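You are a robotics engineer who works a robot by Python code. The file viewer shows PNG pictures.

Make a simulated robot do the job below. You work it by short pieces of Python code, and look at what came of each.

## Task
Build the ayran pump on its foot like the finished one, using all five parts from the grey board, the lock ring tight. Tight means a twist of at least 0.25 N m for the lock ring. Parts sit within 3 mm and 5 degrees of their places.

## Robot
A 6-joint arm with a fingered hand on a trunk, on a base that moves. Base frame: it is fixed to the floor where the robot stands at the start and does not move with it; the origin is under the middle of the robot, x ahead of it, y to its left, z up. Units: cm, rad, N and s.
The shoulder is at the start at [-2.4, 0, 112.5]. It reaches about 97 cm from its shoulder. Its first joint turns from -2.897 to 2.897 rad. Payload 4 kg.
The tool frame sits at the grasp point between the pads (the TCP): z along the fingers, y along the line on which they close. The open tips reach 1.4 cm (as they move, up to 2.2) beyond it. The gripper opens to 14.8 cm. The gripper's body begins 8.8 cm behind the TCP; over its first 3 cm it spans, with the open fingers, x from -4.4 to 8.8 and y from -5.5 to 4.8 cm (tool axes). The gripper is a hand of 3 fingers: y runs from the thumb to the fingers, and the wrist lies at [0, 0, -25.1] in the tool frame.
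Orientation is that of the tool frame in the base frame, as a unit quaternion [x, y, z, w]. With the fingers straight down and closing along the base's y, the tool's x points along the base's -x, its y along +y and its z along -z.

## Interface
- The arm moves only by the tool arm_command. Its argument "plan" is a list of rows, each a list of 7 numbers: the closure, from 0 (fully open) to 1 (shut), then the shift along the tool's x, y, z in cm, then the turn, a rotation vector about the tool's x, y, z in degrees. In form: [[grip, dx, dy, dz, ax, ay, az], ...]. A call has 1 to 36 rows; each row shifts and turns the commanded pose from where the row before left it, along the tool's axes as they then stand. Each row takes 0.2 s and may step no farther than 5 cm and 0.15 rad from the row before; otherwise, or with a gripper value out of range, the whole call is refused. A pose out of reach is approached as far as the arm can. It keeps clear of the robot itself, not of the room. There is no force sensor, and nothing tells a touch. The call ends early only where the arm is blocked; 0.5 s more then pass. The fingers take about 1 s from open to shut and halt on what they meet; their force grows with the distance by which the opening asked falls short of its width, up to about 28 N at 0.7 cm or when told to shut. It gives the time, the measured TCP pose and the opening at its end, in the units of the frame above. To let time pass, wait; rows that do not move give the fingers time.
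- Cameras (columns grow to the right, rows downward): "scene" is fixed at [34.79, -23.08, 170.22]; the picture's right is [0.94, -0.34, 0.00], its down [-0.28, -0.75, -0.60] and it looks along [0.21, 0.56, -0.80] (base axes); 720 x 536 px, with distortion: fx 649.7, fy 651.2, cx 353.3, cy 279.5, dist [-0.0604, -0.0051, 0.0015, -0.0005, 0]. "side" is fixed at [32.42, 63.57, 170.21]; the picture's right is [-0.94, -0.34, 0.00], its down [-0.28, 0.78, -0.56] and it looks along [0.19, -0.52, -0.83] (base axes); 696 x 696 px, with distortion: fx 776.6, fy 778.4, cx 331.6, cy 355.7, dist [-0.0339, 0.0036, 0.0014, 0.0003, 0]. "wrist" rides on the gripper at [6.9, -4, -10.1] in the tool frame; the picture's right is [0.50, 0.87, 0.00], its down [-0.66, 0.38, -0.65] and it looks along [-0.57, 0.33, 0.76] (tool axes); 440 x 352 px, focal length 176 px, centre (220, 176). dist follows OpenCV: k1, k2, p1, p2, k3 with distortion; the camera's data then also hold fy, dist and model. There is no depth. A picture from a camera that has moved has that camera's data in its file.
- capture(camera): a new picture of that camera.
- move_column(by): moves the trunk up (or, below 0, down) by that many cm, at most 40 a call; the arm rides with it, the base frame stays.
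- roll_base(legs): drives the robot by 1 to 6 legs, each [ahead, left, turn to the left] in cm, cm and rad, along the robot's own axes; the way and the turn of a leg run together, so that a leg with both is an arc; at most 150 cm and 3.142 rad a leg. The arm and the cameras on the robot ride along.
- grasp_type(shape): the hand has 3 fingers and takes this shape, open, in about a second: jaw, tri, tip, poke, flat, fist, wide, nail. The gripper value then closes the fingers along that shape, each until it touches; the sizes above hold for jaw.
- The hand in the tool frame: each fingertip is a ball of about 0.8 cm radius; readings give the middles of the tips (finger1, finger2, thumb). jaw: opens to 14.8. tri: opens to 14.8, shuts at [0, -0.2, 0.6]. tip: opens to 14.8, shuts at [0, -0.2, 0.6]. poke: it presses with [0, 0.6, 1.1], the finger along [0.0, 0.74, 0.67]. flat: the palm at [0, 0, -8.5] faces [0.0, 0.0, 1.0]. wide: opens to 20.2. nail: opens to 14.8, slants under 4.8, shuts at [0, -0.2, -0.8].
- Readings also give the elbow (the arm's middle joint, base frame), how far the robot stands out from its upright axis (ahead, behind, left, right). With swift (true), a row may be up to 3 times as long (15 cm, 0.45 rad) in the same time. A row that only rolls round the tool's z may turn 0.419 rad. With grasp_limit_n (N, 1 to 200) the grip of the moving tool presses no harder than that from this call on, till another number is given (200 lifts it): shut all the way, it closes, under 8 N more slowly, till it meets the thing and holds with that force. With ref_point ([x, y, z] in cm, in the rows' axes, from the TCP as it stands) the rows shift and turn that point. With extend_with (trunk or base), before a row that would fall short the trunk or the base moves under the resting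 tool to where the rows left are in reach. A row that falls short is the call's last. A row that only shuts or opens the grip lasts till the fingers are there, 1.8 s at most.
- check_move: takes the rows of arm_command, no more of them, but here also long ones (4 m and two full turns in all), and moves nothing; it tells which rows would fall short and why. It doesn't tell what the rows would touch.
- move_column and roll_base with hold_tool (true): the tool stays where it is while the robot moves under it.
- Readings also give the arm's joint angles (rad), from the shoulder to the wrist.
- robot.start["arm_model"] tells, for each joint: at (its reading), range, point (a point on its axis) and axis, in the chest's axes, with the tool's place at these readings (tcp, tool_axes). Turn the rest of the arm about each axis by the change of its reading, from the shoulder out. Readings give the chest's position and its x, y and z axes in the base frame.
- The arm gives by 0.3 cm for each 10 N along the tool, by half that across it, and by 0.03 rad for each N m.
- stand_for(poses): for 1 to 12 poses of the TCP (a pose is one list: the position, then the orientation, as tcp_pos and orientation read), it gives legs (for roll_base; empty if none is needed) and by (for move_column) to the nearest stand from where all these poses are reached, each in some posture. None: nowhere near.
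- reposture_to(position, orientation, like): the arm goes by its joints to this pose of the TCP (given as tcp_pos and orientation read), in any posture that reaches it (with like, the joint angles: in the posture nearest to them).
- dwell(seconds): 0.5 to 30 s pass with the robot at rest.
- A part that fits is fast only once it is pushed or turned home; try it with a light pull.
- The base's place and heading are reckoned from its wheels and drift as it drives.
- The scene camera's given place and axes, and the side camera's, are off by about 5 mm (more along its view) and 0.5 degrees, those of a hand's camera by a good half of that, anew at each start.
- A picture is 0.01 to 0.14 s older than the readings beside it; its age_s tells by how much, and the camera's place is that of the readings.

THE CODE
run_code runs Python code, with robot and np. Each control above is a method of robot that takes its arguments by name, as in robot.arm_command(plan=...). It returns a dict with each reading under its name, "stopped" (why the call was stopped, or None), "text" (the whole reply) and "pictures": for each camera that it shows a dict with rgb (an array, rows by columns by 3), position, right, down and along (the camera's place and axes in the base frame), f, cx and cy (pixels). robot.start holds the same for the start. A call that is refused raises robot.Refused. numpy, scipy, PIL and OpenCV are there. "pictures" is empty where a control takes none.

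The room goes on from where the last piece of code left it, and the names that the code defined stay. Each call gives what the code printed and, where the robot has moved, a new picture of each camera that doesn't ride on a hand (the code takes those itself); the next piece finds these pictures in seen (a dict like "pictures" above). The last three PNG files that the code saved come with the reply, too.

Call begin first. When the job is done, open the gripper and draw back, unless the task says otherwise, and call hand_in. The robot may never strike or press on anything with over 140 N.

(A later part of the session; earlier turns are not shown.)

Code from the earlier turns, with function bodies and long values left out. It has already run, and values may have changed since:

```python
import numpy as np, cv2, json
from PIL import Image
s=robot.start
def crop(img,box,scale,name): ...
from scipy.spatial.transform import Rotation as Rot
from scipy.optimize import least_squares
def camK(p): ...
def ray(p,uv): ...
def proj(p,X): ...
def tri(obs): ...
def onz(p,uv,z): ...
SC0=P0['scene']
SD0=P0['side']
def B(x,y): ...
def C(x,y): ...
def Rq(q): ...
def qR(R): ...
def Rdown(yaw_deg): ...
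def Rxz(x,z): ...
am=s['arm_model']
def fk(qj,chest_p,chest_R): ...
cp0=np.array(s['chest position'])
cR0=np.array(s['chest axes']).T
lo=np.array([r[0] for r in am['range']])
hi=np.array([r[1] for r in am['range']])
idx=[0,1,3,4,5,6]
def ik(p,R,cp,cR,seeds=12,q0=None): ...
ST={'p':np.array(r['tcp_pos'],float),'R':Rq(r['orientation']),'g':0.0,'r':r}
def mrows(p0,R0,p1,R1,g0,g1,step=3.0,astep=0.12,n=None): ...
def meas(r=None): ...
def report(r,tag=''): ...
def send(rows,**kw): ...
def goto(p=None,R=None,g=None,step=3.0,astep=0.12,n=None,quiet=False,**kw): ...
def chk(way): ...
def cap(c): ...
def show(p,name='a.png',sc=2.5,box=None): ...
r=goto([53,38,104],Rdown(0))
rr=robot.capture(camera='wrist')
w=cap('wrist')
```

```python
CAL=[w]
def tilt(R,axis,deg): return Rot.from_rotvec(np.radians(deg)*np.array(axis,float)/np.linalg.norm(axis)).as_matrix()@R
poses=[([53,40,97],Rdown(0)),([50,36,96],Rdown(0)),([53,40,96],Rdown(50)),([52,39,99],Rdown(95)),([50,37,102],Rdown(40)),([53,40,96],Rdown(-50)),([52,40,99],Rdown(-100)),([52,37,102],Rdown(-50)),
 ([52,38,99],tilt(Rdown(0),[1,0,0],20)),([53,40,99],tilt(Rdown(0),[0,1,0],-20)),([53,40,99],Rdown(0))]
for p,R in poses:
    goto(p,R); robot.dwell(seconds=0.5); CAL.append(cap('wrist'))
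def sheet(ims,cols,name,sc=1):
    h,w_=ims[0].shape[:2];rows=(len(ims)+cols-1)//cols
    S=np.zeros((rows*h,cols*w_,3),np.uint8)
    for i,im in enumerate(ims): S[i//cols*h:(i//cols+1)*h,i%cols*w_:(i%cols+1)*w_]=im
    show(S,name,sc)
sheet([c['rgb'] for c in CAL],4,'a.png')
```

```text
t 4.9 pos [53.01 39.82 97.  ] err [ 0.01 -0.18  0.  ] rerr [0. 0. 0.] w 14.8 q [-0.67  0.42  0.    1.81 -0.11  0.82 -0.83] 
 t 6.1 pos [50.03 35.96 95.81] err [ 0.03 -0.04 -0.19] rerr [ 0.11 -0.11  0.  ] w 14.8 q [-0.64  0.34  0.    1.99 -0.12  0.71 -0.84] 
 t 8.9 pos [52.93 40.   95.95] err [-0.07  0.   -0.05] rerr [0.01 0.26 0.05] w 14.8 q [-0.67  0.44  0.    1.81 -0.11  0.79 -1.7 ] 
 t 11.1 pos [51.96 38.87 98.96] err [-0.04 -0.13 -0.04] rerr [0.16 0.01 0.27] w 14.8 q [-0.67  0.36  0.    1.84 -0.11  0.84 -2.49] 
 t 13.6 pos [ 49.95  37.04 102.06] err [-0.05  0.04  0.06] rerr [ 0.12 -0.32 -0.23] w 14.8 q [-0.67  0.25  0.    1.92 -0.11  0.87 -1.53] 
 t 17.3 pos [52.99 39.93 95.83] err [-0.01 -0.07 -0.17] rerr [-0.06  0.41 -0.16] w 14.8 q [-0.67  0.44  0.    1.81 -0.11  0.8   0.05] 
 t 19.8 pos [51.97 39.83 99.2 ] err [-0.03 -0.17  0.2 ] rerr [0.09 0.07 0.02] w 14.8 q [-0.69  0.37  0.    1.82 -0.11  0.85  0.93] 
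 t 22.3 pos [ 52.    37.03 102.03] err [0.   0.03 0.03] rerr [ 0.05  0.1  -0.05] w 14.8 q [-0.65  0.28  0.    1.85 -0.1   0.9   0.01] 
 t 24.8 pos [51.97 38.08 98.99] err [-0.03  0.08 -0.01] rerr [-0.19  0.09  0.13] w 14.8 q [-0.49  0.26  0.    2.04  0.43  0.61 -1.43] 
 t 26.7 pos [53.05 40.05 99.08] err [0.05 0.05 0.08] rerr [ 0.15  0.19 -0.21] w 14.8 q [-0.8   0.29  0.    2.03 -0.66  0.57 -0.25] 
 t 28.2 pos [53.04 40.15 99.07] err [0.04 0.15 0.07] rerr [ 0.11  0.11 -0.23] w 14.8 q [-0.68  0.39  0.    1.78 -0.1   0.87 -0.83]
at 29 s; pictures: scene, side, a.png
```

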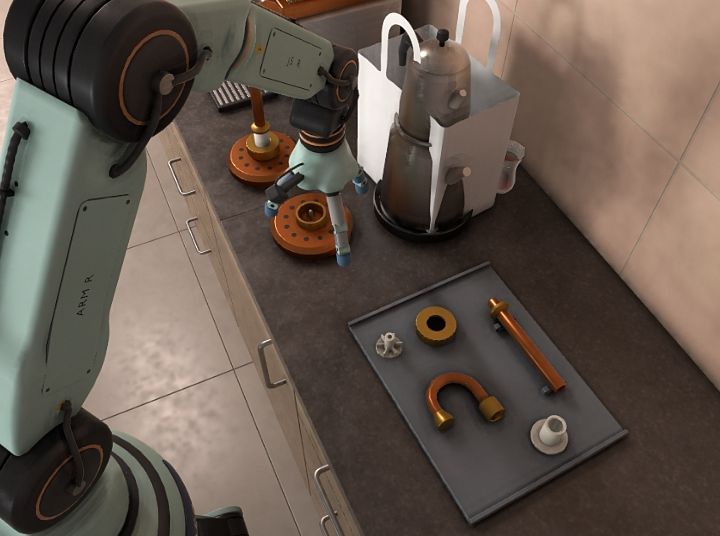

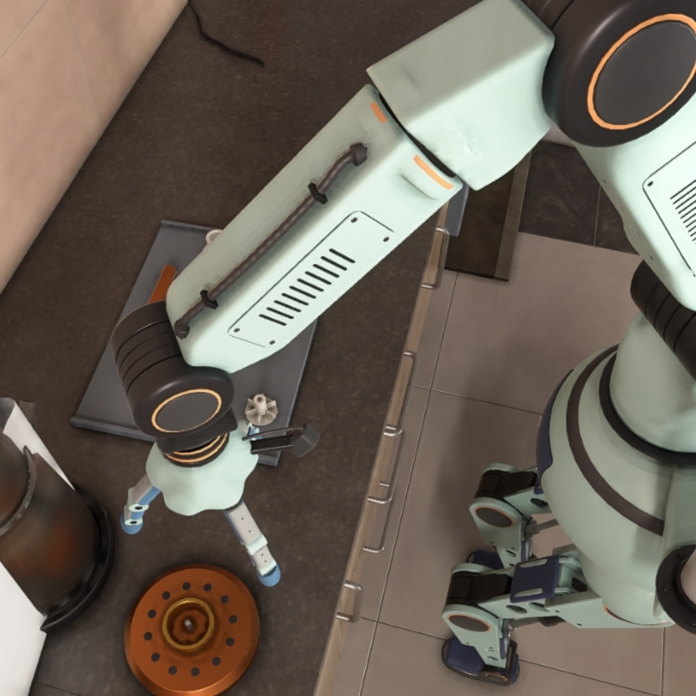

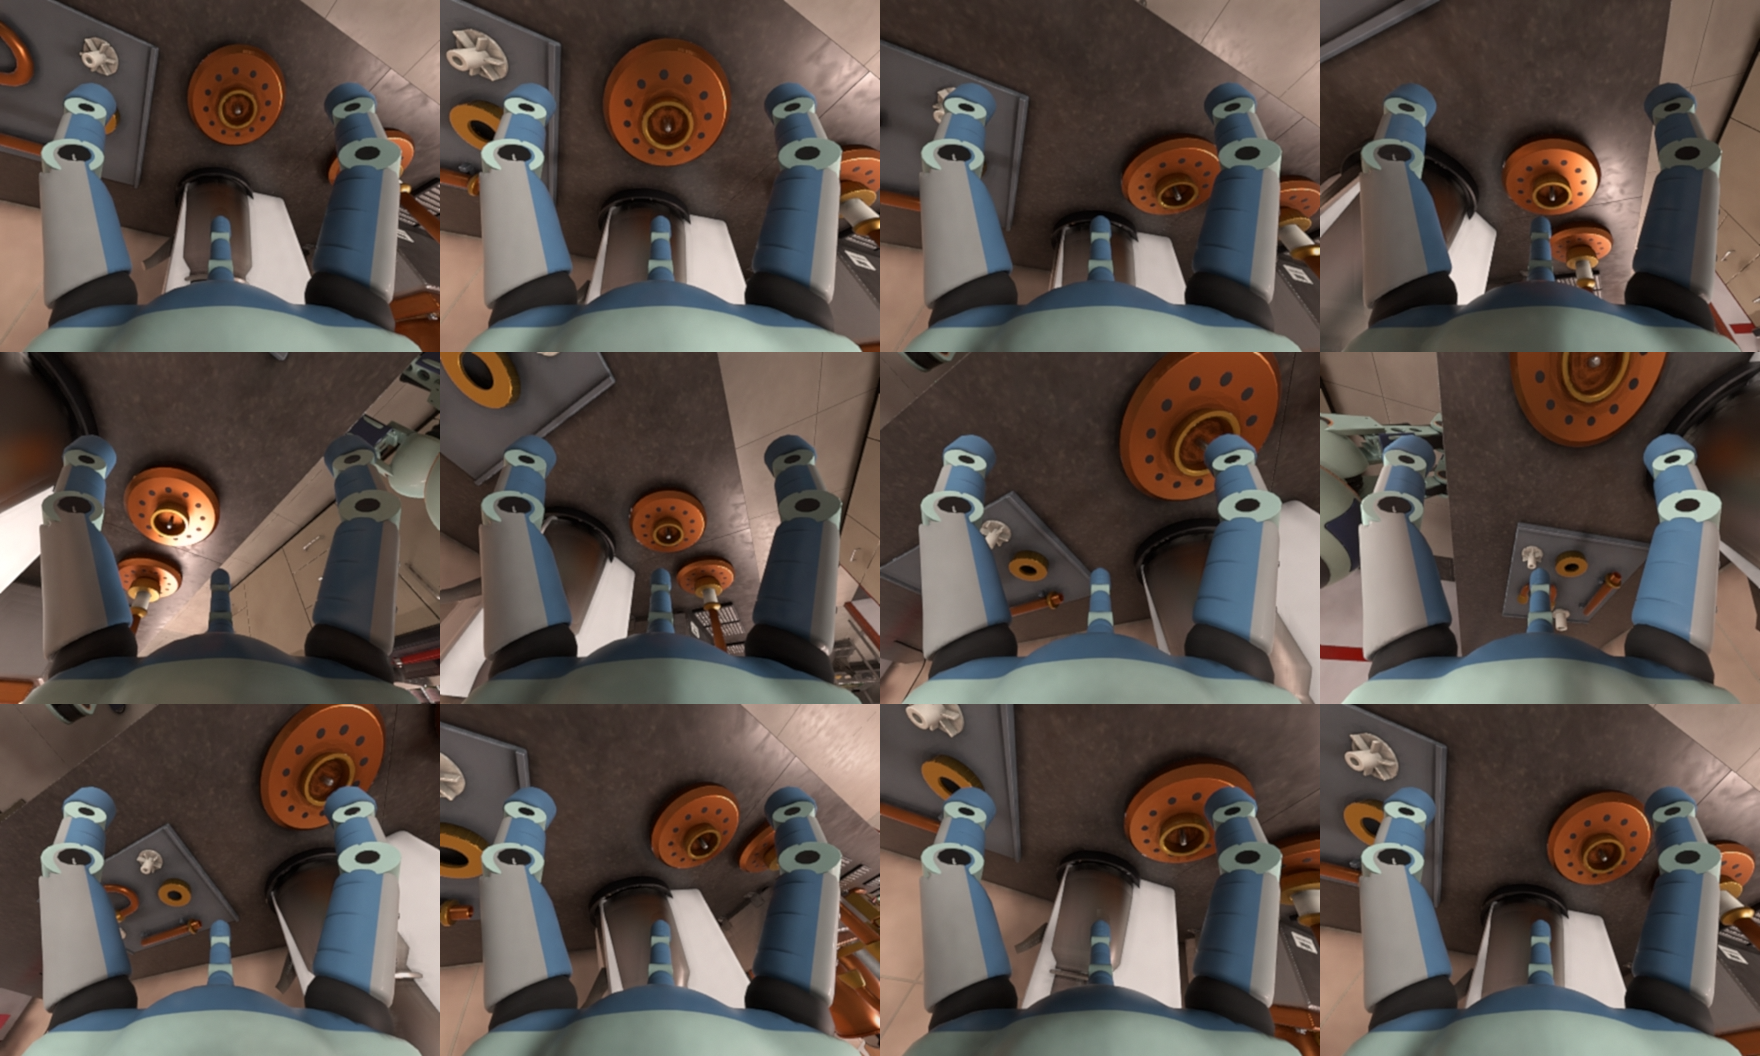

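```python
from scipy import ndimage as ndi
def find_dots(p,pred,rad):
    # dark dots on orange: refine predicted pixel positions by weighted centroid
    im=p['rgb'].astype(float); out=[]
    red=im[...,0]-im[...,2]
    H,W=red.shape
    for (u,v),rr in zip(pred,np.broadcast_to(rad,len(pred))):
        ok=True
        for it in range(4):
            R=int(np.ceil(rr*1.9))+1;u0,v0=int(round(u)),int(round(v))
            if u0-R<0 or v0-R<0 or u0+R>=W or v0+R>=H: ok=False;break
            yy,xx=np.mgrid[v0-R:v0+R+1,u0-R:u0+R+1];pa=red[v0-R:v0+R+1,u0-R:u0+R+1]
            d=np.hypot(xx-u,yy-v);ring=(d>rr*1.45)&(d<rr*1.9+0.8)
            A=np.c_[np.ones(ring.sum()),xx[ring]-u,yy[ring]-v];co=np.linalg.lstsq(A,pa[ring],rcond=None)[0]
            bg=co[0]+co[1]*(xx-u)+co[2]*(yy-v)
            if co[0]<35: ok=False;break
            wt=np.clip(1-pa/np.maximum(bg,1)-0.15,0,1)*(d<=rr*1.6)
            if wt.sum()<0.5: ok=False;break
            u,v=(wt*xx).sum()/wt.sum(),(wt*yy).sum()/wt.sum()
        if ok and (np.std(pa[ring]-bg[ring])>0.16*co[0] or wt.max()<0.3): ok=False
        out.append((u,v) if ok else (np.nan,np.nan))
    return np.array(out)
def dots3(c,rad,ph): 
    a=ph+np.arange(12)*np.pi/6; return np.c_[c[0]+rad*np.cos(a),c[1]+rad*np.sin(a),np.full(12,c[2])]
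# start pictures: dots by hand
dsd=[(425,201),(568,200),(688,269),(753,389),(747,532),(665,658),(532,733),(381,733),(258,658),(195,531),(210,388),(294,268)]
dsd=np.array([(160+x/7-0.43,485+y/7-0.43) for x,y in dsd]); dsd=find_dots(SD0,dsd,3.6)
X=np.array([onz(SD0,u,87.8) for u in dsd]); print(X.mean(0),np.linalg.norm(X-X.mean(0),axis=1),np.degrees(np.arctan2(*(X-X.mean(0))[:,1::-1].T)))
S1=seen['scene'];D1=seen['side']
print(tri([(S1,(310.5,210)),(D1,(188,621.5))]))
crop(S1['rgb'],(220,120,380,270),6,'a.png');crop(D1['rgb'],(110,550,280,696),6,'b.png')
```

```text
[53.13 39.76 87.8 ] [4.46 4.46 4.44 4.44 4.43 4.44 4.45 4.45 4.44 4.43 4.44 4.45] [ -55.1   -85.03 -115.12 -145.09 -175.05  154.89  124.94   94.97   65.01
   35.08    4.96  -25.01]
(array([53.37, 48.66, 90.33]), [0.12, 0.12])
at 29 s; pictures: a.png, b.png
```

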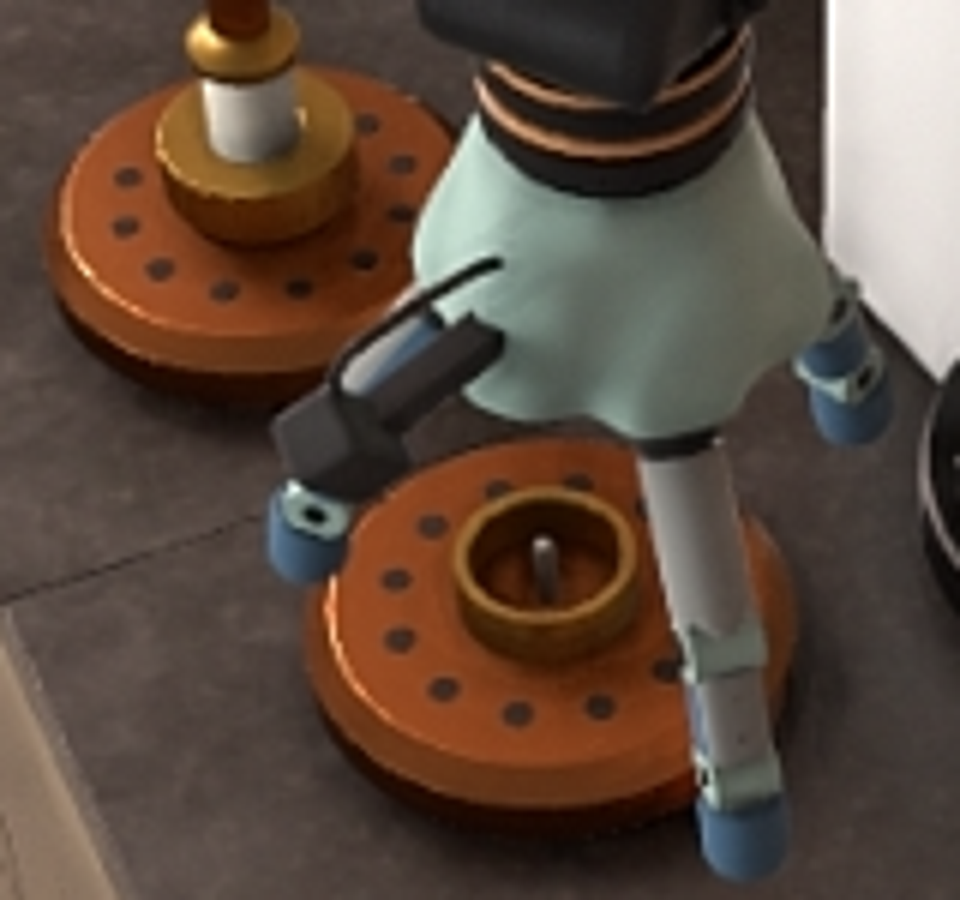

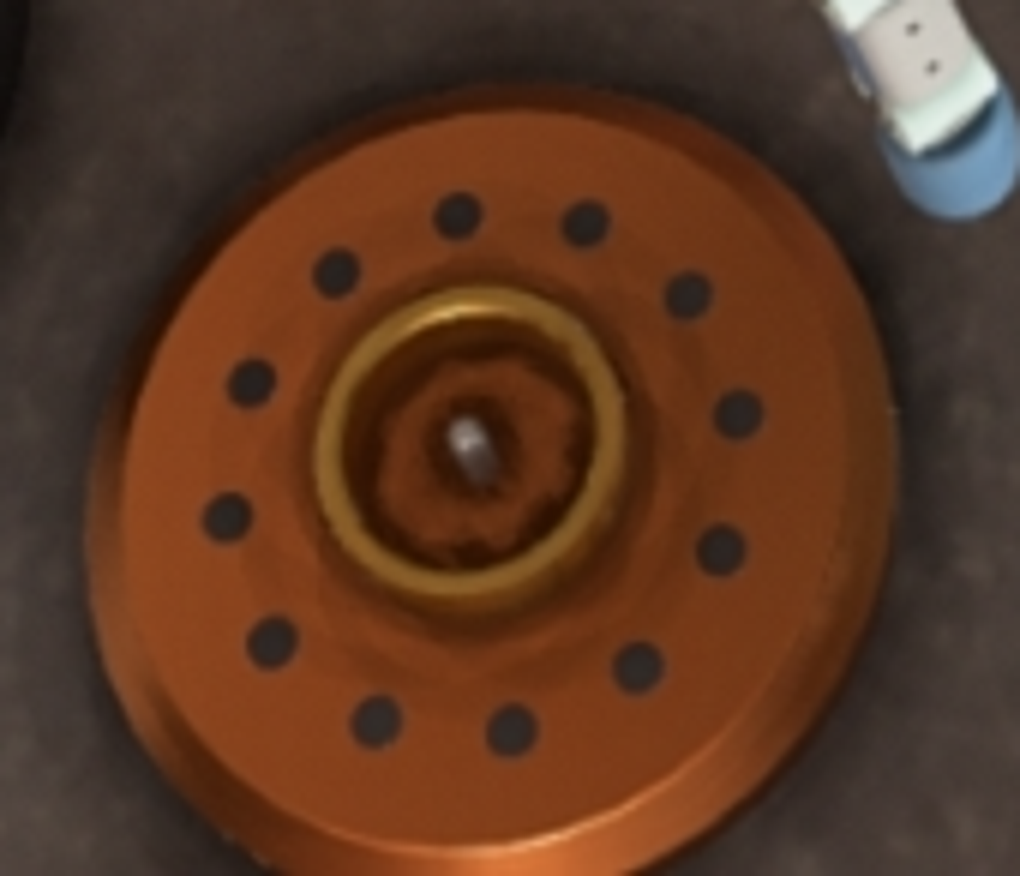

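```python
d1=[(457,215),(586,223),(688,294),(738,414),(721,550),(638,667),(511,730),(376,721),(272,641),(227,517),(251,382),(336,273)]
d1=find_dots(D1,np.array([(110+x/6-0.42,550+y/6-0.42) for x,y in d1]),3.6)
X=np.array([onz(D1,u,87.8) for u in d1]); print(X.mean(0),np.linalg.norm(X-X.mean(0),axis=1),np.degrees(np.arctan2(*(X-X.mean(0))[:,1::-1].T)))
# nominal mount from the pictures' data
for c in CAL:
    K,d,R,pos=camK(c); print(c['Rt'].T@(pos-c['tcp']), np.degrees(Rot.from_matrix(c['Rt'].T@R.T).as_rotvec()), c['age_s'])
def overlay(p,pts,sc=3,col=(0,255,0),box=None):
    im=p['rgb'] if isinstance(p,dict) else p
    box=box or (0,0,im.shape[1],im.shape[0])
    I=np.array(Image.fromarray(im).crop(box).resize((int((box[2]-box[0])*sc),int((box[3]-box[1])*sc)),Image.BICUBIC))
    for u,v in pts:
        if np.isfinite(u) and abs(u)<1e4 and abs(v)<1e4: cv2.circle(I,(int(round((u-box[0]+.5)*sc-.5)),int(round((v-box[1]+.5)*sc-.5))),1,col,-1)
    return I
ph1=np.radians(np.mean(np.degrees(np.arctan2(*(X-X.mean(0))[:,1::-1].T))%30))
FB=dots3([53.13,39.76,87.8],4.45,np.radians(5));FA=dots3(X.mean(0),4.45,ph1)
ims=[]
for i,c in enumerate(CAL):
    pr=proj(c,FB if i<2 else FA);m=pr.mean(0).astype(int)
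    ims.append(overlay(c,pr,3,box=(m[0]-65,m[1]-65,m[0]+65,m[1]+65)))
sheet(ims,4,'a.png')
```

```text
[53.43 48.64 87.8 ] [4.45 4.44 4.44 4.44 4.43 4.44 4.45 4.44 4.44 4.44 4.44 4.44] [ -58.57  -88.56 -118.54 -148.54 -178.53  151.37  121.4    91.46   61.47
   31.39    1.46  -28.69]
[ 6.84 -3.96 -9.97] [-36.96 -21.33  57.38] 0.082
[  6.85  -3.91 -10.03] [-36.87 -21.34  57.31] 0.07
[  6.86  -3.92 -10.26] [-36.83 -21.34  57.32] 0.078
[  6.83  -4.04 -10.04] [-37.08 -21.53  57.52] 0.088
[  6.7   -3.84 -10.07] [-37.11 -21.32  57.57] 0.063
[ 6.81 -3.89 -9.94] [-36.92 -21.1   57.19] 0.087
[  6.92  -3.94 -10.16] [-37.21 -21.33  57.14] 0.073
[  6.85  -3.98 -10.05] [-37.05 -21.25  57.44] 0.064
[  6.97  -4.1  -10.11] [-37.08 -21.39  57.53] 0.071
[  6.98  -4.09 -10.23] [-37.02 -21.54  57.6 ] 0.062
[ 6.92 -4.07 -9.96] [-36.95 -21.43  57.27] 0.088
[  6.87  -4.06 -10.03] [-37.   -21.26  57.38] 0.066
at 29 s; pictures: a.png
```

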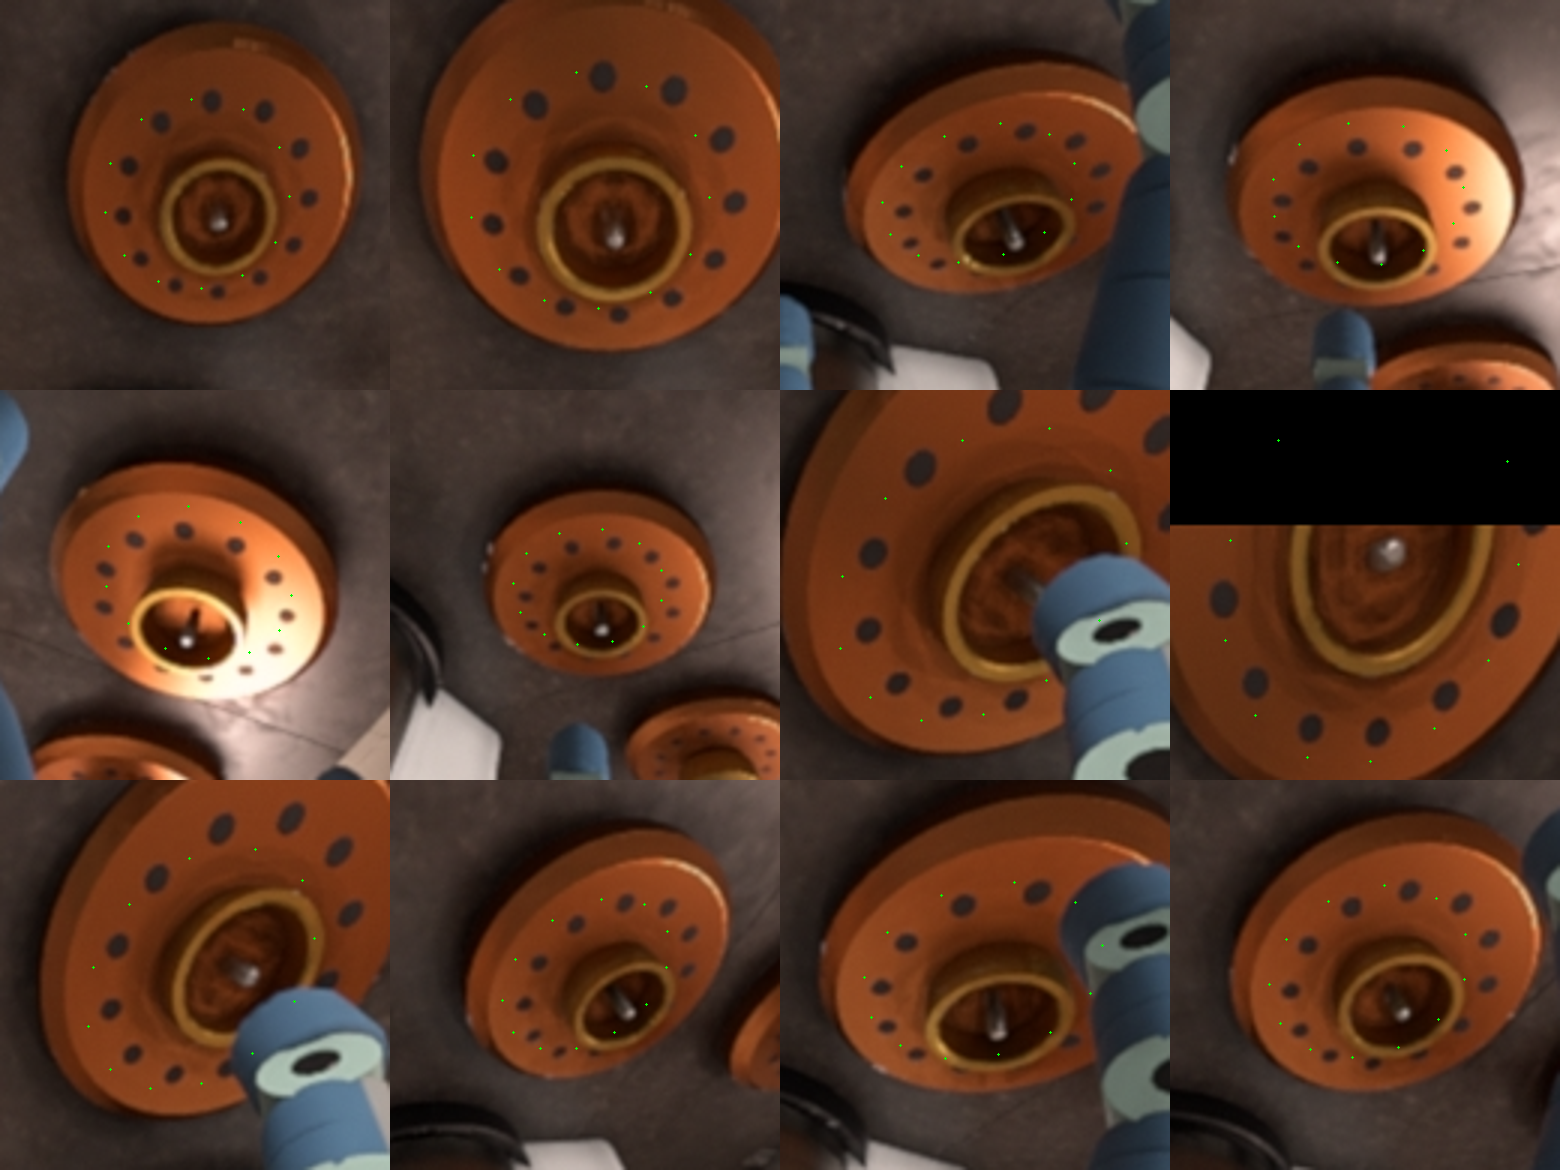

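```python
def dotscore(p,X):
    im=p['rgb'].astype(float);red=ndi.gaussian_filter(im[...,0]-im[...,2],1.0)-ndi.gaussian_filter(im[...,0]-im[...,2],4.0)
    uv=proj(p,X);return ndi.map_coordinates(red,[uv[:,1],uv[:,0]],order=1,cval=0)
RED={}
def dog(p):
    k=id(p['rgb'])
    if k not in RED:
        im=p['rgb'].astype(float);g=im[...,0]-im[...,2];RED[k]=(ndi.gaussian_filter(g,1.2)-ndi.gaussian_filter(g,4.0),p['rgb'])
    return RED[k][0]
def search(p,F,rng=1.6,st=0.1):
    best=None;D=dog(p)
    gx,gy=np.meshgrid(np.arange(-rng,rng+.01,st),np.arange(-rng,rng+.01,st));off=np.c_[gx.ravel(),gy.ravel(),0*gx.ravel()]
    X=(F[None]+off[:,None]).reshape(-1,3);uv=proj(p,X)
    v=np.clip(ndi.map_coordinates(D,[uv[:,1],uv[:,0]],order=1,cval=0),-25,5).reshape(len(off),-1).sum(1)
    return off[v.argmin()]
def getdots(p,F,rng=1.6):
    o=search(p,F,rng);pr=proj(p,F+o)
    rad=0.40*p['f']/((F-p['position'])@p['along'])
    return o,find_dots(p,pr,rad)
OBS=[];ims=[]
for i,c in enumerate(CAL):
    o,uv=getdots(c,FB if i<2 else FA);OBS.append(uv);print(i,o,np.isfinite(uv[:,0]).sum())
    m=np.nanmean(uv,0).astype(int) if np.isfinite(uv).any() else np.array([220,176])
    ims.append(overlay(c,uv,3,box=(m[0]-65,m[1]-65,m[0]+65,m[1]+65)))
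sheet(ims,4,'a.png')
```

```text
0 [-0.5  0.7 -0. ] 12
1 [-0.4  0.7 -0. ] 12
2 [-0.2  1.3 -0. ] 9
3 [-0.3  1.4 -0. ] 10
4 [-0.4  1.1 -0. ] 7
5 [-0.3  1.2 -0. ] 10
6 [-0.5  1.2 -0. ] 10
7 [-0.3  0.7 -0. ] 6
8 [-0.2  1.1 -0. ] 9
9 [-0.3  1.2 -0. ] 9
10 [0.1 1.1 0. ] 7
11 [-0.2  1.3 -0. ] 12
at 29 s; pictures: a.png
```

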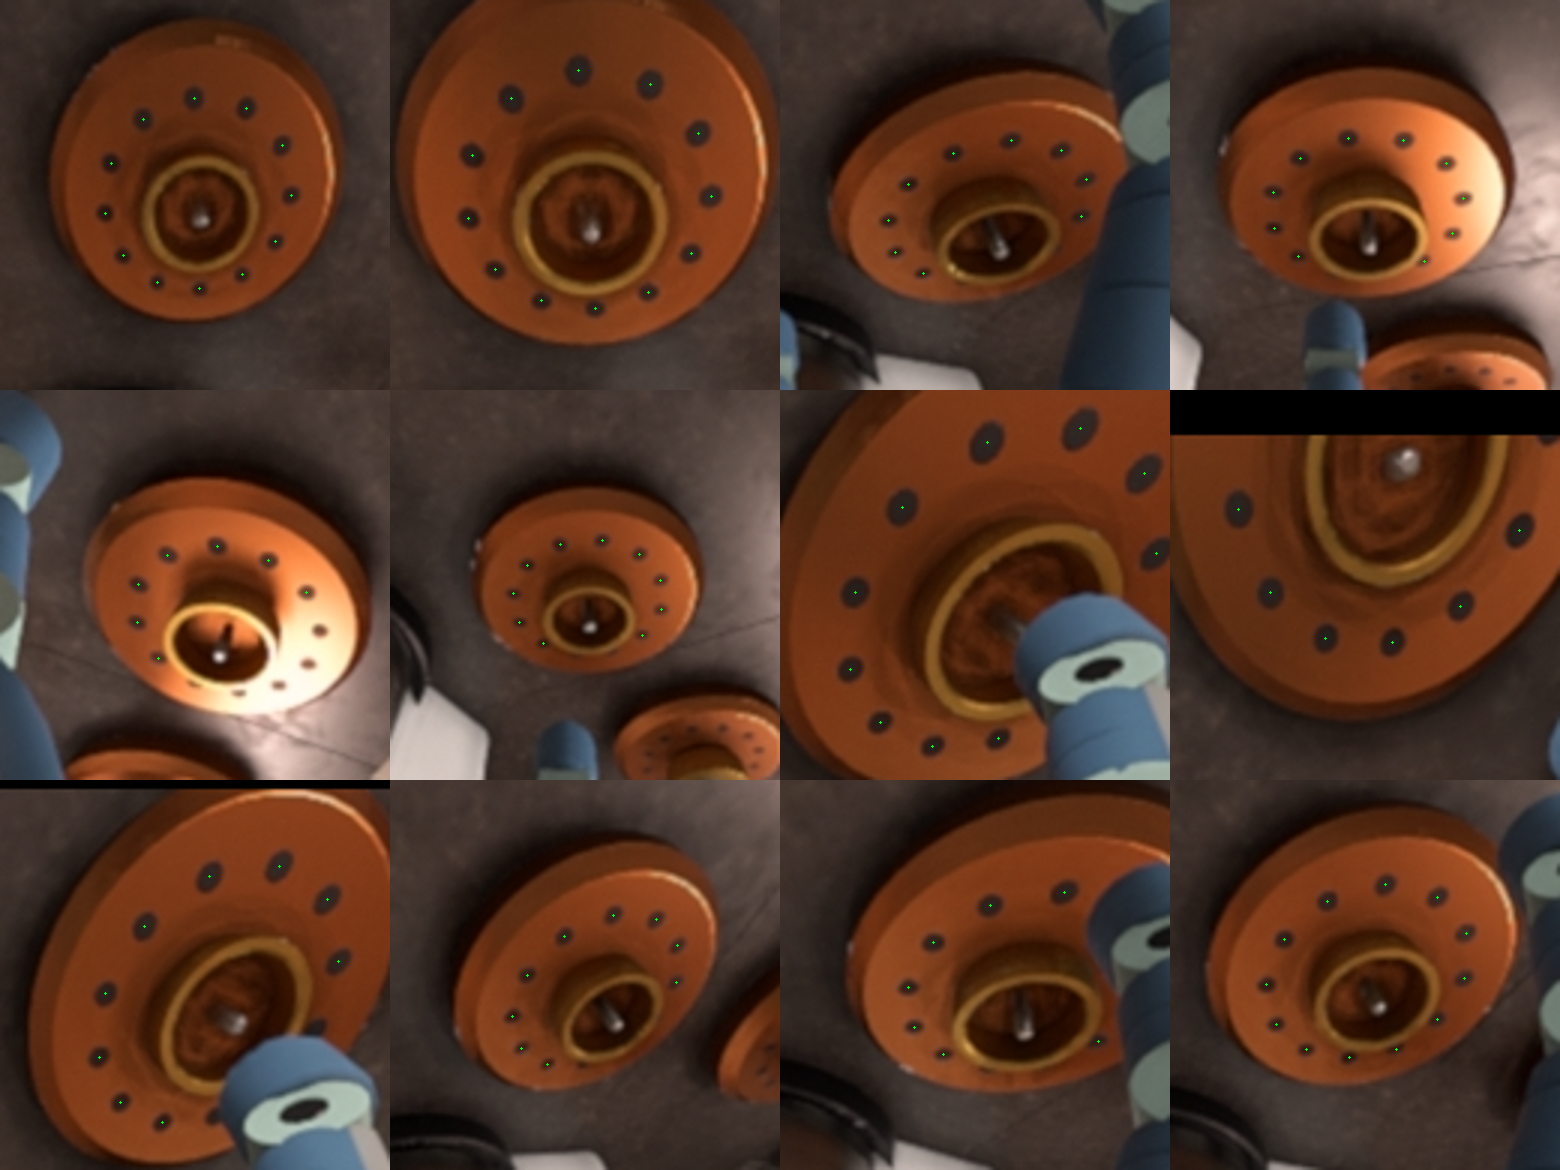

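```python
def corr(p,x):
    K,d,R,c=camK(p);q=dict(p)
    q['position']=c+R.T@x[:3];R2=Rot.from_rotvec(x[3:6]).as_matrix()@R
    q['right'],q['down'],q['along']=R2;return q
def fitcal(CAL,OBS,which,sp=0.06,sr=0.1,verbose=True):
    n=len(CAL)
    def un(x): return x[:6],dots3([x[6],x[7],x[12]],x[13],x[8]),dots3([x[9],x[10],x[12]],x[13],x[11]),x[14:].reshape(n,6)
    def f(x):
        m,A,Bq,N=un(x);res=[]
        for i,c in enumerate(CAL):
            e=proj(corr(c,m+N[i]),Bq if which[i] else A)-OBS[i];res.append(np.nan_to_num(e).ravel()/0.15)
        res.append((N/np.r_[[sp]*3,[np.radians(sr)]*3]).ravel());res.append(m/np.r_[[0.3]*3,[np.radians(0.4)]*3])
        return np.concatenate(res)
    x0=np.r_[np.zeros(6),52.7,40.5,np.radians(5),53.1,49.8,ph1,87.8,4.45,np.zeros(6*n)]
    r=least_squares(f,x0,loss='soft_l1');x=r.x;sd_=np.sqrt(np.diag(np.linalg.inv(r.jac.T@r.jac)))
    m,A,Bq,N=un(x)
    if verbose:
        print('mount',m[:3],np.degrees(m[3:]),'sd',sd_[:3],np.degrees(sd_[3:6]));print('foot',x[6:14],'sd',sd_[6:14]);print('px rms',np.sqrt(np.mean(r.fun[:24*n]**2))*0.15)
        print(np.c_[N[:,:3],np.degrees(N[:,3:])])
    return x
np.set_printoptions(precision=3,suppress=True,linewidth=150)
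xc=fitcal(CAL,OBS,[i>=2 for i in range(12)])
```

```text
mount [0.061 0.137 0.078] [ 0.046  0.096 -0.267] sd [0.064 0.115 0.141] [0.084 0.225 0.239]
foot [52.78  40.623  0.088 53.062 49.432  0.026 88.537  4.405] sd [0.071 0.067 0.006 0.069 0.093 0.006 0.192 0.034]
px rms 0.08054303532652017
[[ 0.004  0.048 -0.049  0.056 -0.026 -0.007]
 [-0.004  0.027 -0.042  0.051 -0.013 -0.027]
 [ 0.034 -0.002  0.081 -0.038 -0.029 -0.022]
 [ 0.079 -0.045 -0.017 -0.105 -0.012 -0.067]
 [-0.015 -0.006 -0.034 -0.015 -0.001  0.035]
 [-0.05   0.009 -0.032  0.009  0.046 -0.041]
 [-0.064  0.017  0.003  0.034  0.059 -0.031]
 [-0.041 -0.081  0.026 -0.025  0.012  0.096]
 [ 0.005  0.01   0.048  0.043  0.008  0.021]
 [-0.011 -0.007  0.051 -0.009 -0.013  0.061]
 [ 0.106  0.021  0.007  0.03  -0.037 -0.017]
 [ 0.01  -0.013 -0.01  -0.049  0.019  0.005]]
at 29 s; pictures: none, as the robot has not moved
```

```python
goto([50,30,104],Rdown(0))
def grip(g,**kw):
    r=robot.arm_command(plan=[[float(g),0,0,0,0,0,0]],**kw);ST['r']=r;ST['g']=g;return r
GR=[]
for shape in ['jaw','tri','tip','nail']:
    r=robot.grasp_type(shape=shape);ST['g']=0
    for g in [0,0.5,0.7,0.85,1.0]:
        r=grip(g); r=robot.dwell(seconds=0.5); ST['r']=r
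        print(shape,g,r['width'],r['fingertips'],r['tcp_pos'])
        c=cap('wrist');c['shape']=shape;c['g']=g;GR.append(c)
sheet([c['rgb'] for c in GR if c['g']>0],4,'a.png')
```

```text
t 30.0 pos [ 50.14  30.04 104.11] err [0.14 0.04 0.11] rerr [ 0.229  0.115 -0.344] w 14.8 q [-0.536  0.124  0.     2.014 -0.082  0.89  -0.983] 
jaw 0 14.8 [[7.09, 3.98, 0.61], [-7.02, 4.13, 0.64], [0.01, -8.22, 0.53]] [50.12, 30.09, 104.05]
jaw 0.5 7.38 [[3.89, 2.24, 0.55], [-3.89, 2.22, 0.62], [-0.08, -4.5, 0.65]] [50.12, 30.09, 104.05]
jaw 0.7 4.48 [[2.62, 1.5, 0.59], [-2.6, 1.5, 0.58], [0.01, -2.99, 0.59]] [50.12, 30.09, 104.04]
jaw 0.85 2.19 [[1.58, 1.0, 0.65], [-1.65, 0.93, 0.6], [0.01, -1.94, 0.63]] [50.12, 30.09, 104.05]
jaw 1.0 0.0 [[0.48, 0.31, 0.67], [-0.44, 0.38, 0.66], [-0.02, -0.37, 0.6]] [50.12, 30.09, 104.05]
tri 0 14.77 [[7.12, 4.1, 0.59], [-7.14, 4.13, 0.71], [0.04, -8.29, 0.59]] [50.12, 30.09, 104.04]
tri 0.5 7.35 [[3.91, 2.25, 0.68], [-3.92, 2.31, 0.67], [-0.02, -4.45, 0.66]] [50.12, 30.09, 104.05]
tri 0.7 4.38 [[2.55, 1.5, 0.57], [-2.63, 1.47, 0.6], [0.05, -3.05, 0.55]] [50.12, 30.09, 104.05]
tri 0.85 2.22 [[1.6, 0.88, 0.66], [-1.6, 0.88, 0.65], [0.04, -1.95, 0.63]] [50.12, 30.09, 104.04]
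tri 1.0 0.0 [[0.47, 0.36, 0.6], [-0.53, 0.45, 0.75], [0.02, -0.42, 0.66]] [50.12, 30.09, 104.05]
tip 0 14.75 [[7.12, 4.04, 0.54], [-7.03, 4.14, 0.6], [0.01, -8.1, 0.62]] [50.12, 30.09, 104.05]
tip 0.5 7.36 [[3.9, 2.19, 0.57], [-3.86, 2.21, 0.59], [-0.05, -4.51, 0.63]] [50.12, 30.08, 104.04]
tip 0.7 4.36 [[2.53, 1.52, 0.58], [-2.66, 1.46, 0.65], [-0.09, -2.97, 0.61]] [50.12, 30.09, 104.04]
tip 0.85 2.22 [[1.55, 0.89, 0.52], [-1.63, 0.95, 0.6], [-0.05, -1.91, 0.58]] [50.12, 30.09, 104.05]
tip 1.0 0.0 [[0.47, 0.45, 0.66], [-0.49, 0.41, 0.52], [0.03, -0.52, 0.51]] [50.12, 30.09, 104.05]
nail 0 14.77 [[7.16, 4.04, 0.54], [-7.12, 4.11, 0.58], [-0.07, -8.15, 0.57]] [50.12, 30.09, 104.05]
nail 0.5 7.34 [[3.92, 2.23, 0.6], [-3.89, 2.19, 0.65], [-0.04, -4.44, 0.62]] [50.12, 30.09, 104.05]
nail 0.7 4.7 [[2.61, 1.49, -0.86], [-2.64, 1.54, -0.84], [0.04, -2.99, -0.75]] [50.12, 30.09, 104.05]
nail 0.85 2.28 [[1.58, 0.89, -0.81], [-1.73, 0.99, -0.73], [-0.05, -1.89, -0.83]] [50.12, 30.09, 104.05]
nail 1.0 0.0 [[0.57, 0.31, -0.83], [-0.59, 0.4, -0.83], [0.03, -0.47, -0.87]] [50.12, 30.09, 104.05]
at 70 s; pictures: scene, side, a.png
```

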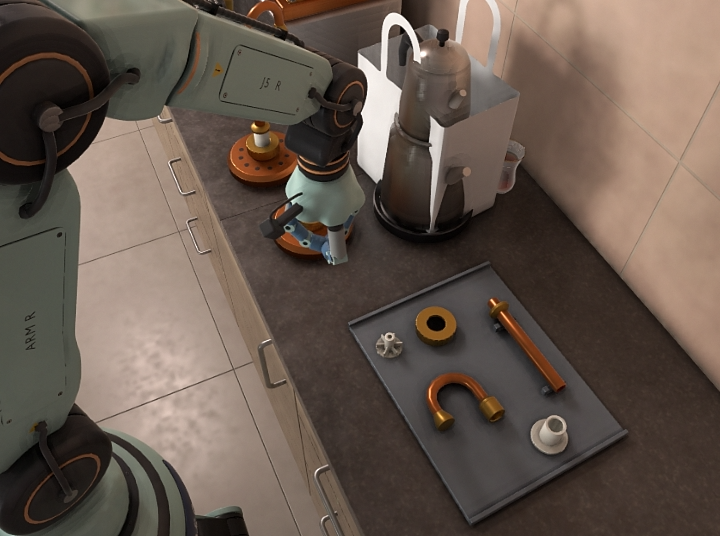

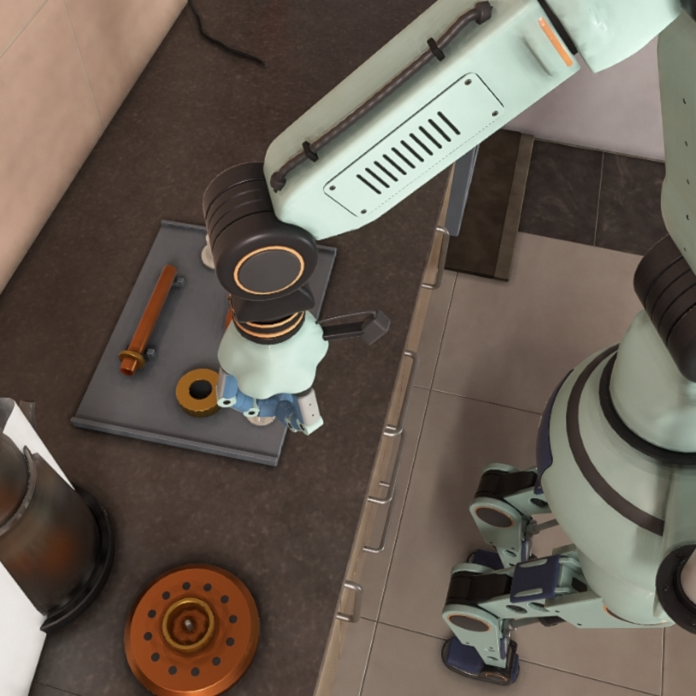

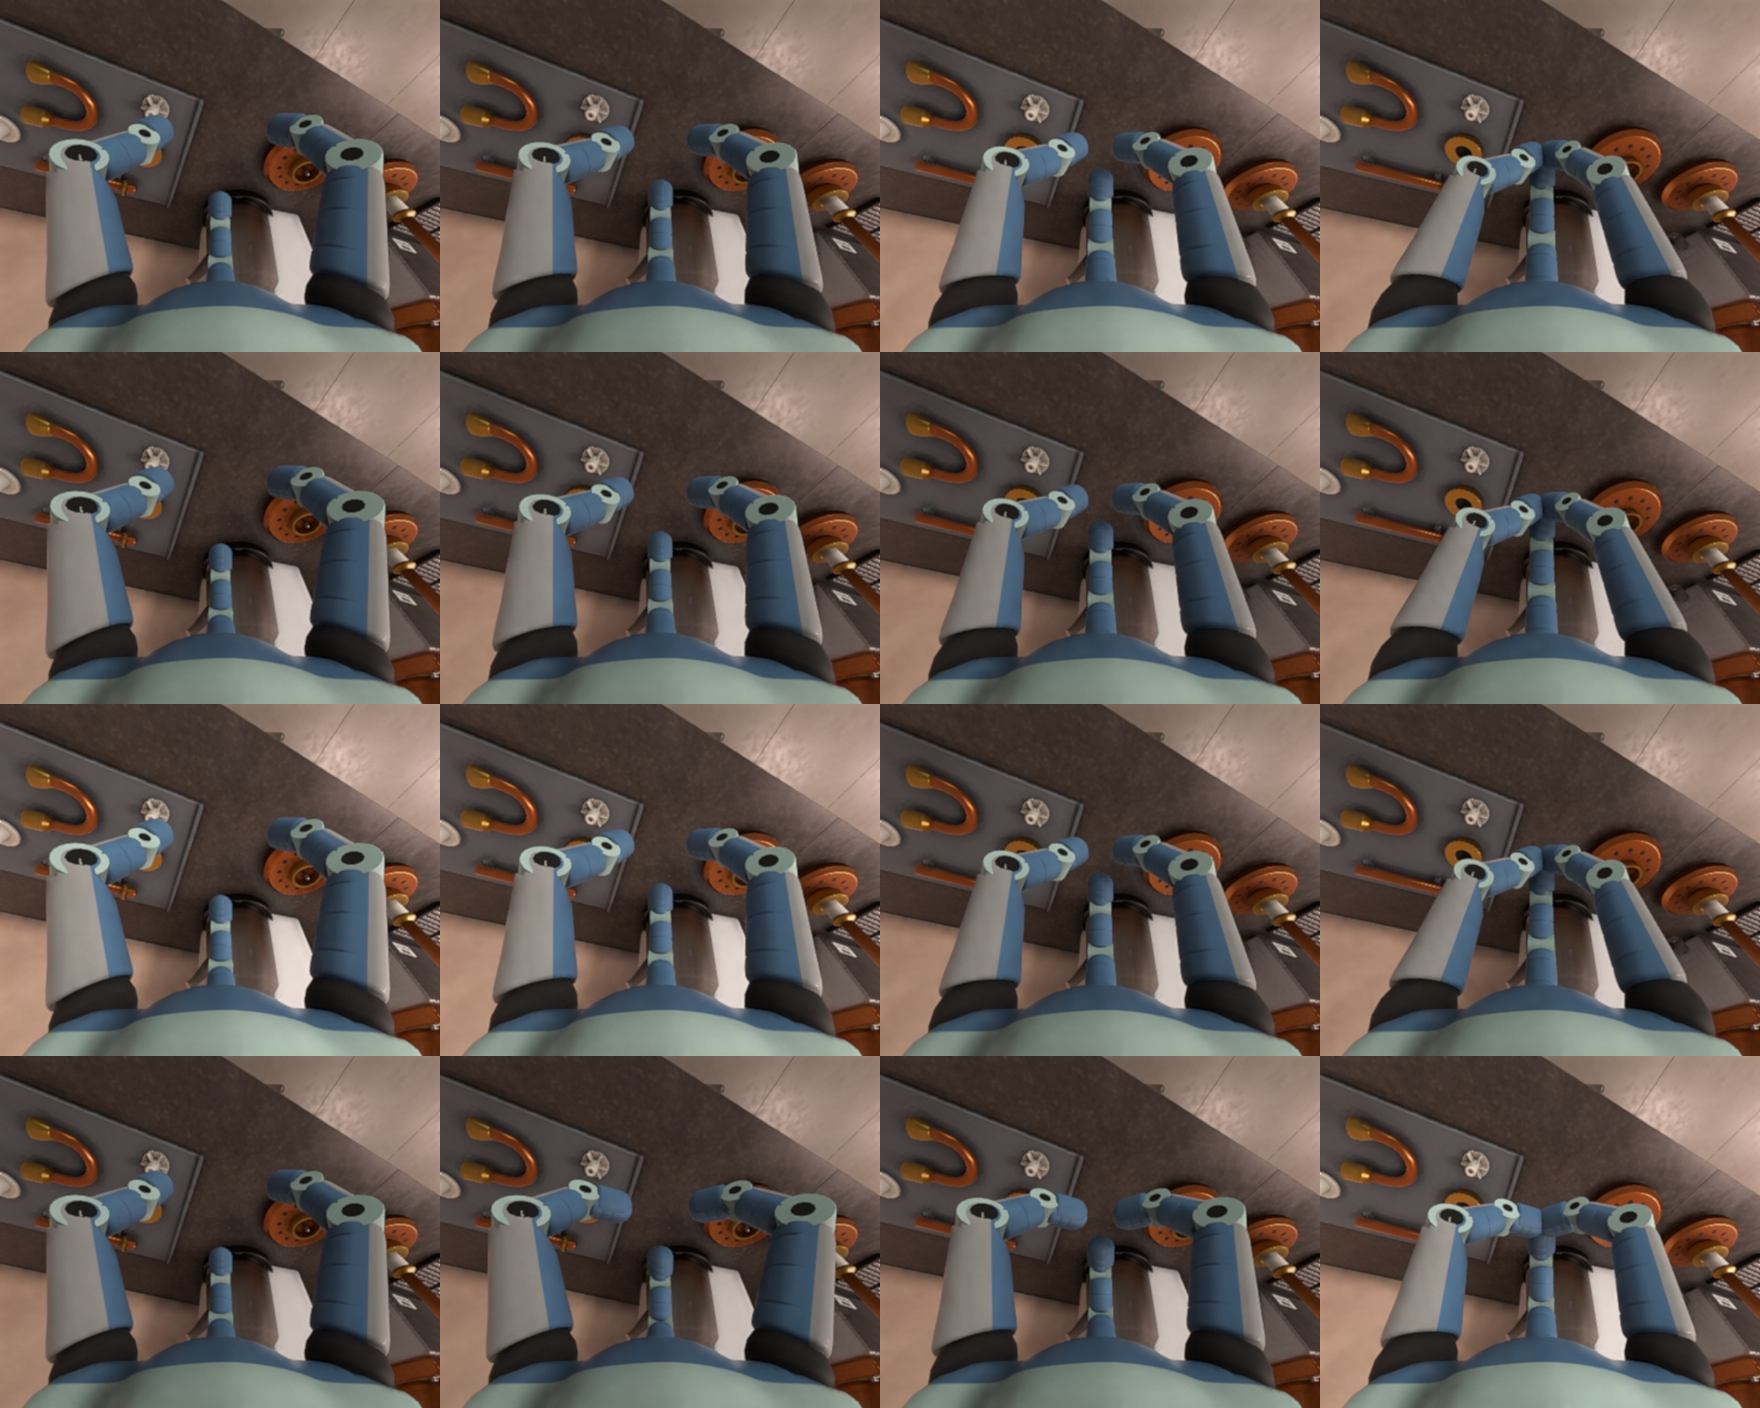

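```python
r=robot.grasp_type(shape='jaw');ST['g']=0;ST['r']=r
MNT=xc[:6]
def W(c): return corr(c,MNT)
print('handle tip',tri([(SC0,(466,172)),(W(CAL[0]),(360/2.5,660/2.5))]))
crop(SC0['rgb'],(340,0,540,250),4,'a.png')
sheet([CAL[0]['rgb'],CAL[5]['rgb'],CAL[6]['rgb'],CAL[8]['rgb']],2,'b.png',2)
# finished pump, on its vertical axis
cF=np.array([50.55,67.25])
for nm,uv in [('ring top',(263,143)),('collar',(260.5,127.5)),('sock bottom',(251,65)),('sock top',(250,51)),('apex',(263,5))]:
    c,v=ray(SC0,uv);t=((cF-c[:2])@v[:2])/(v[:2]@v[:2]);print(nm,c+t*v)
```

```text
handle tip (array([ 74.874,  37.499, 102.567]), [0.33, 0.33])
ring top [50.385 67.279 90.5  ]
collar [50.335 67.287 94.126]
sock bottom [ 50.239  67.303 107.16 ]
sock top [ 50.393  67.277 109.759]
apex [ 53.221  66.702 117.447]
at 71 s; pictures: scene, side, a.png, b.png
```

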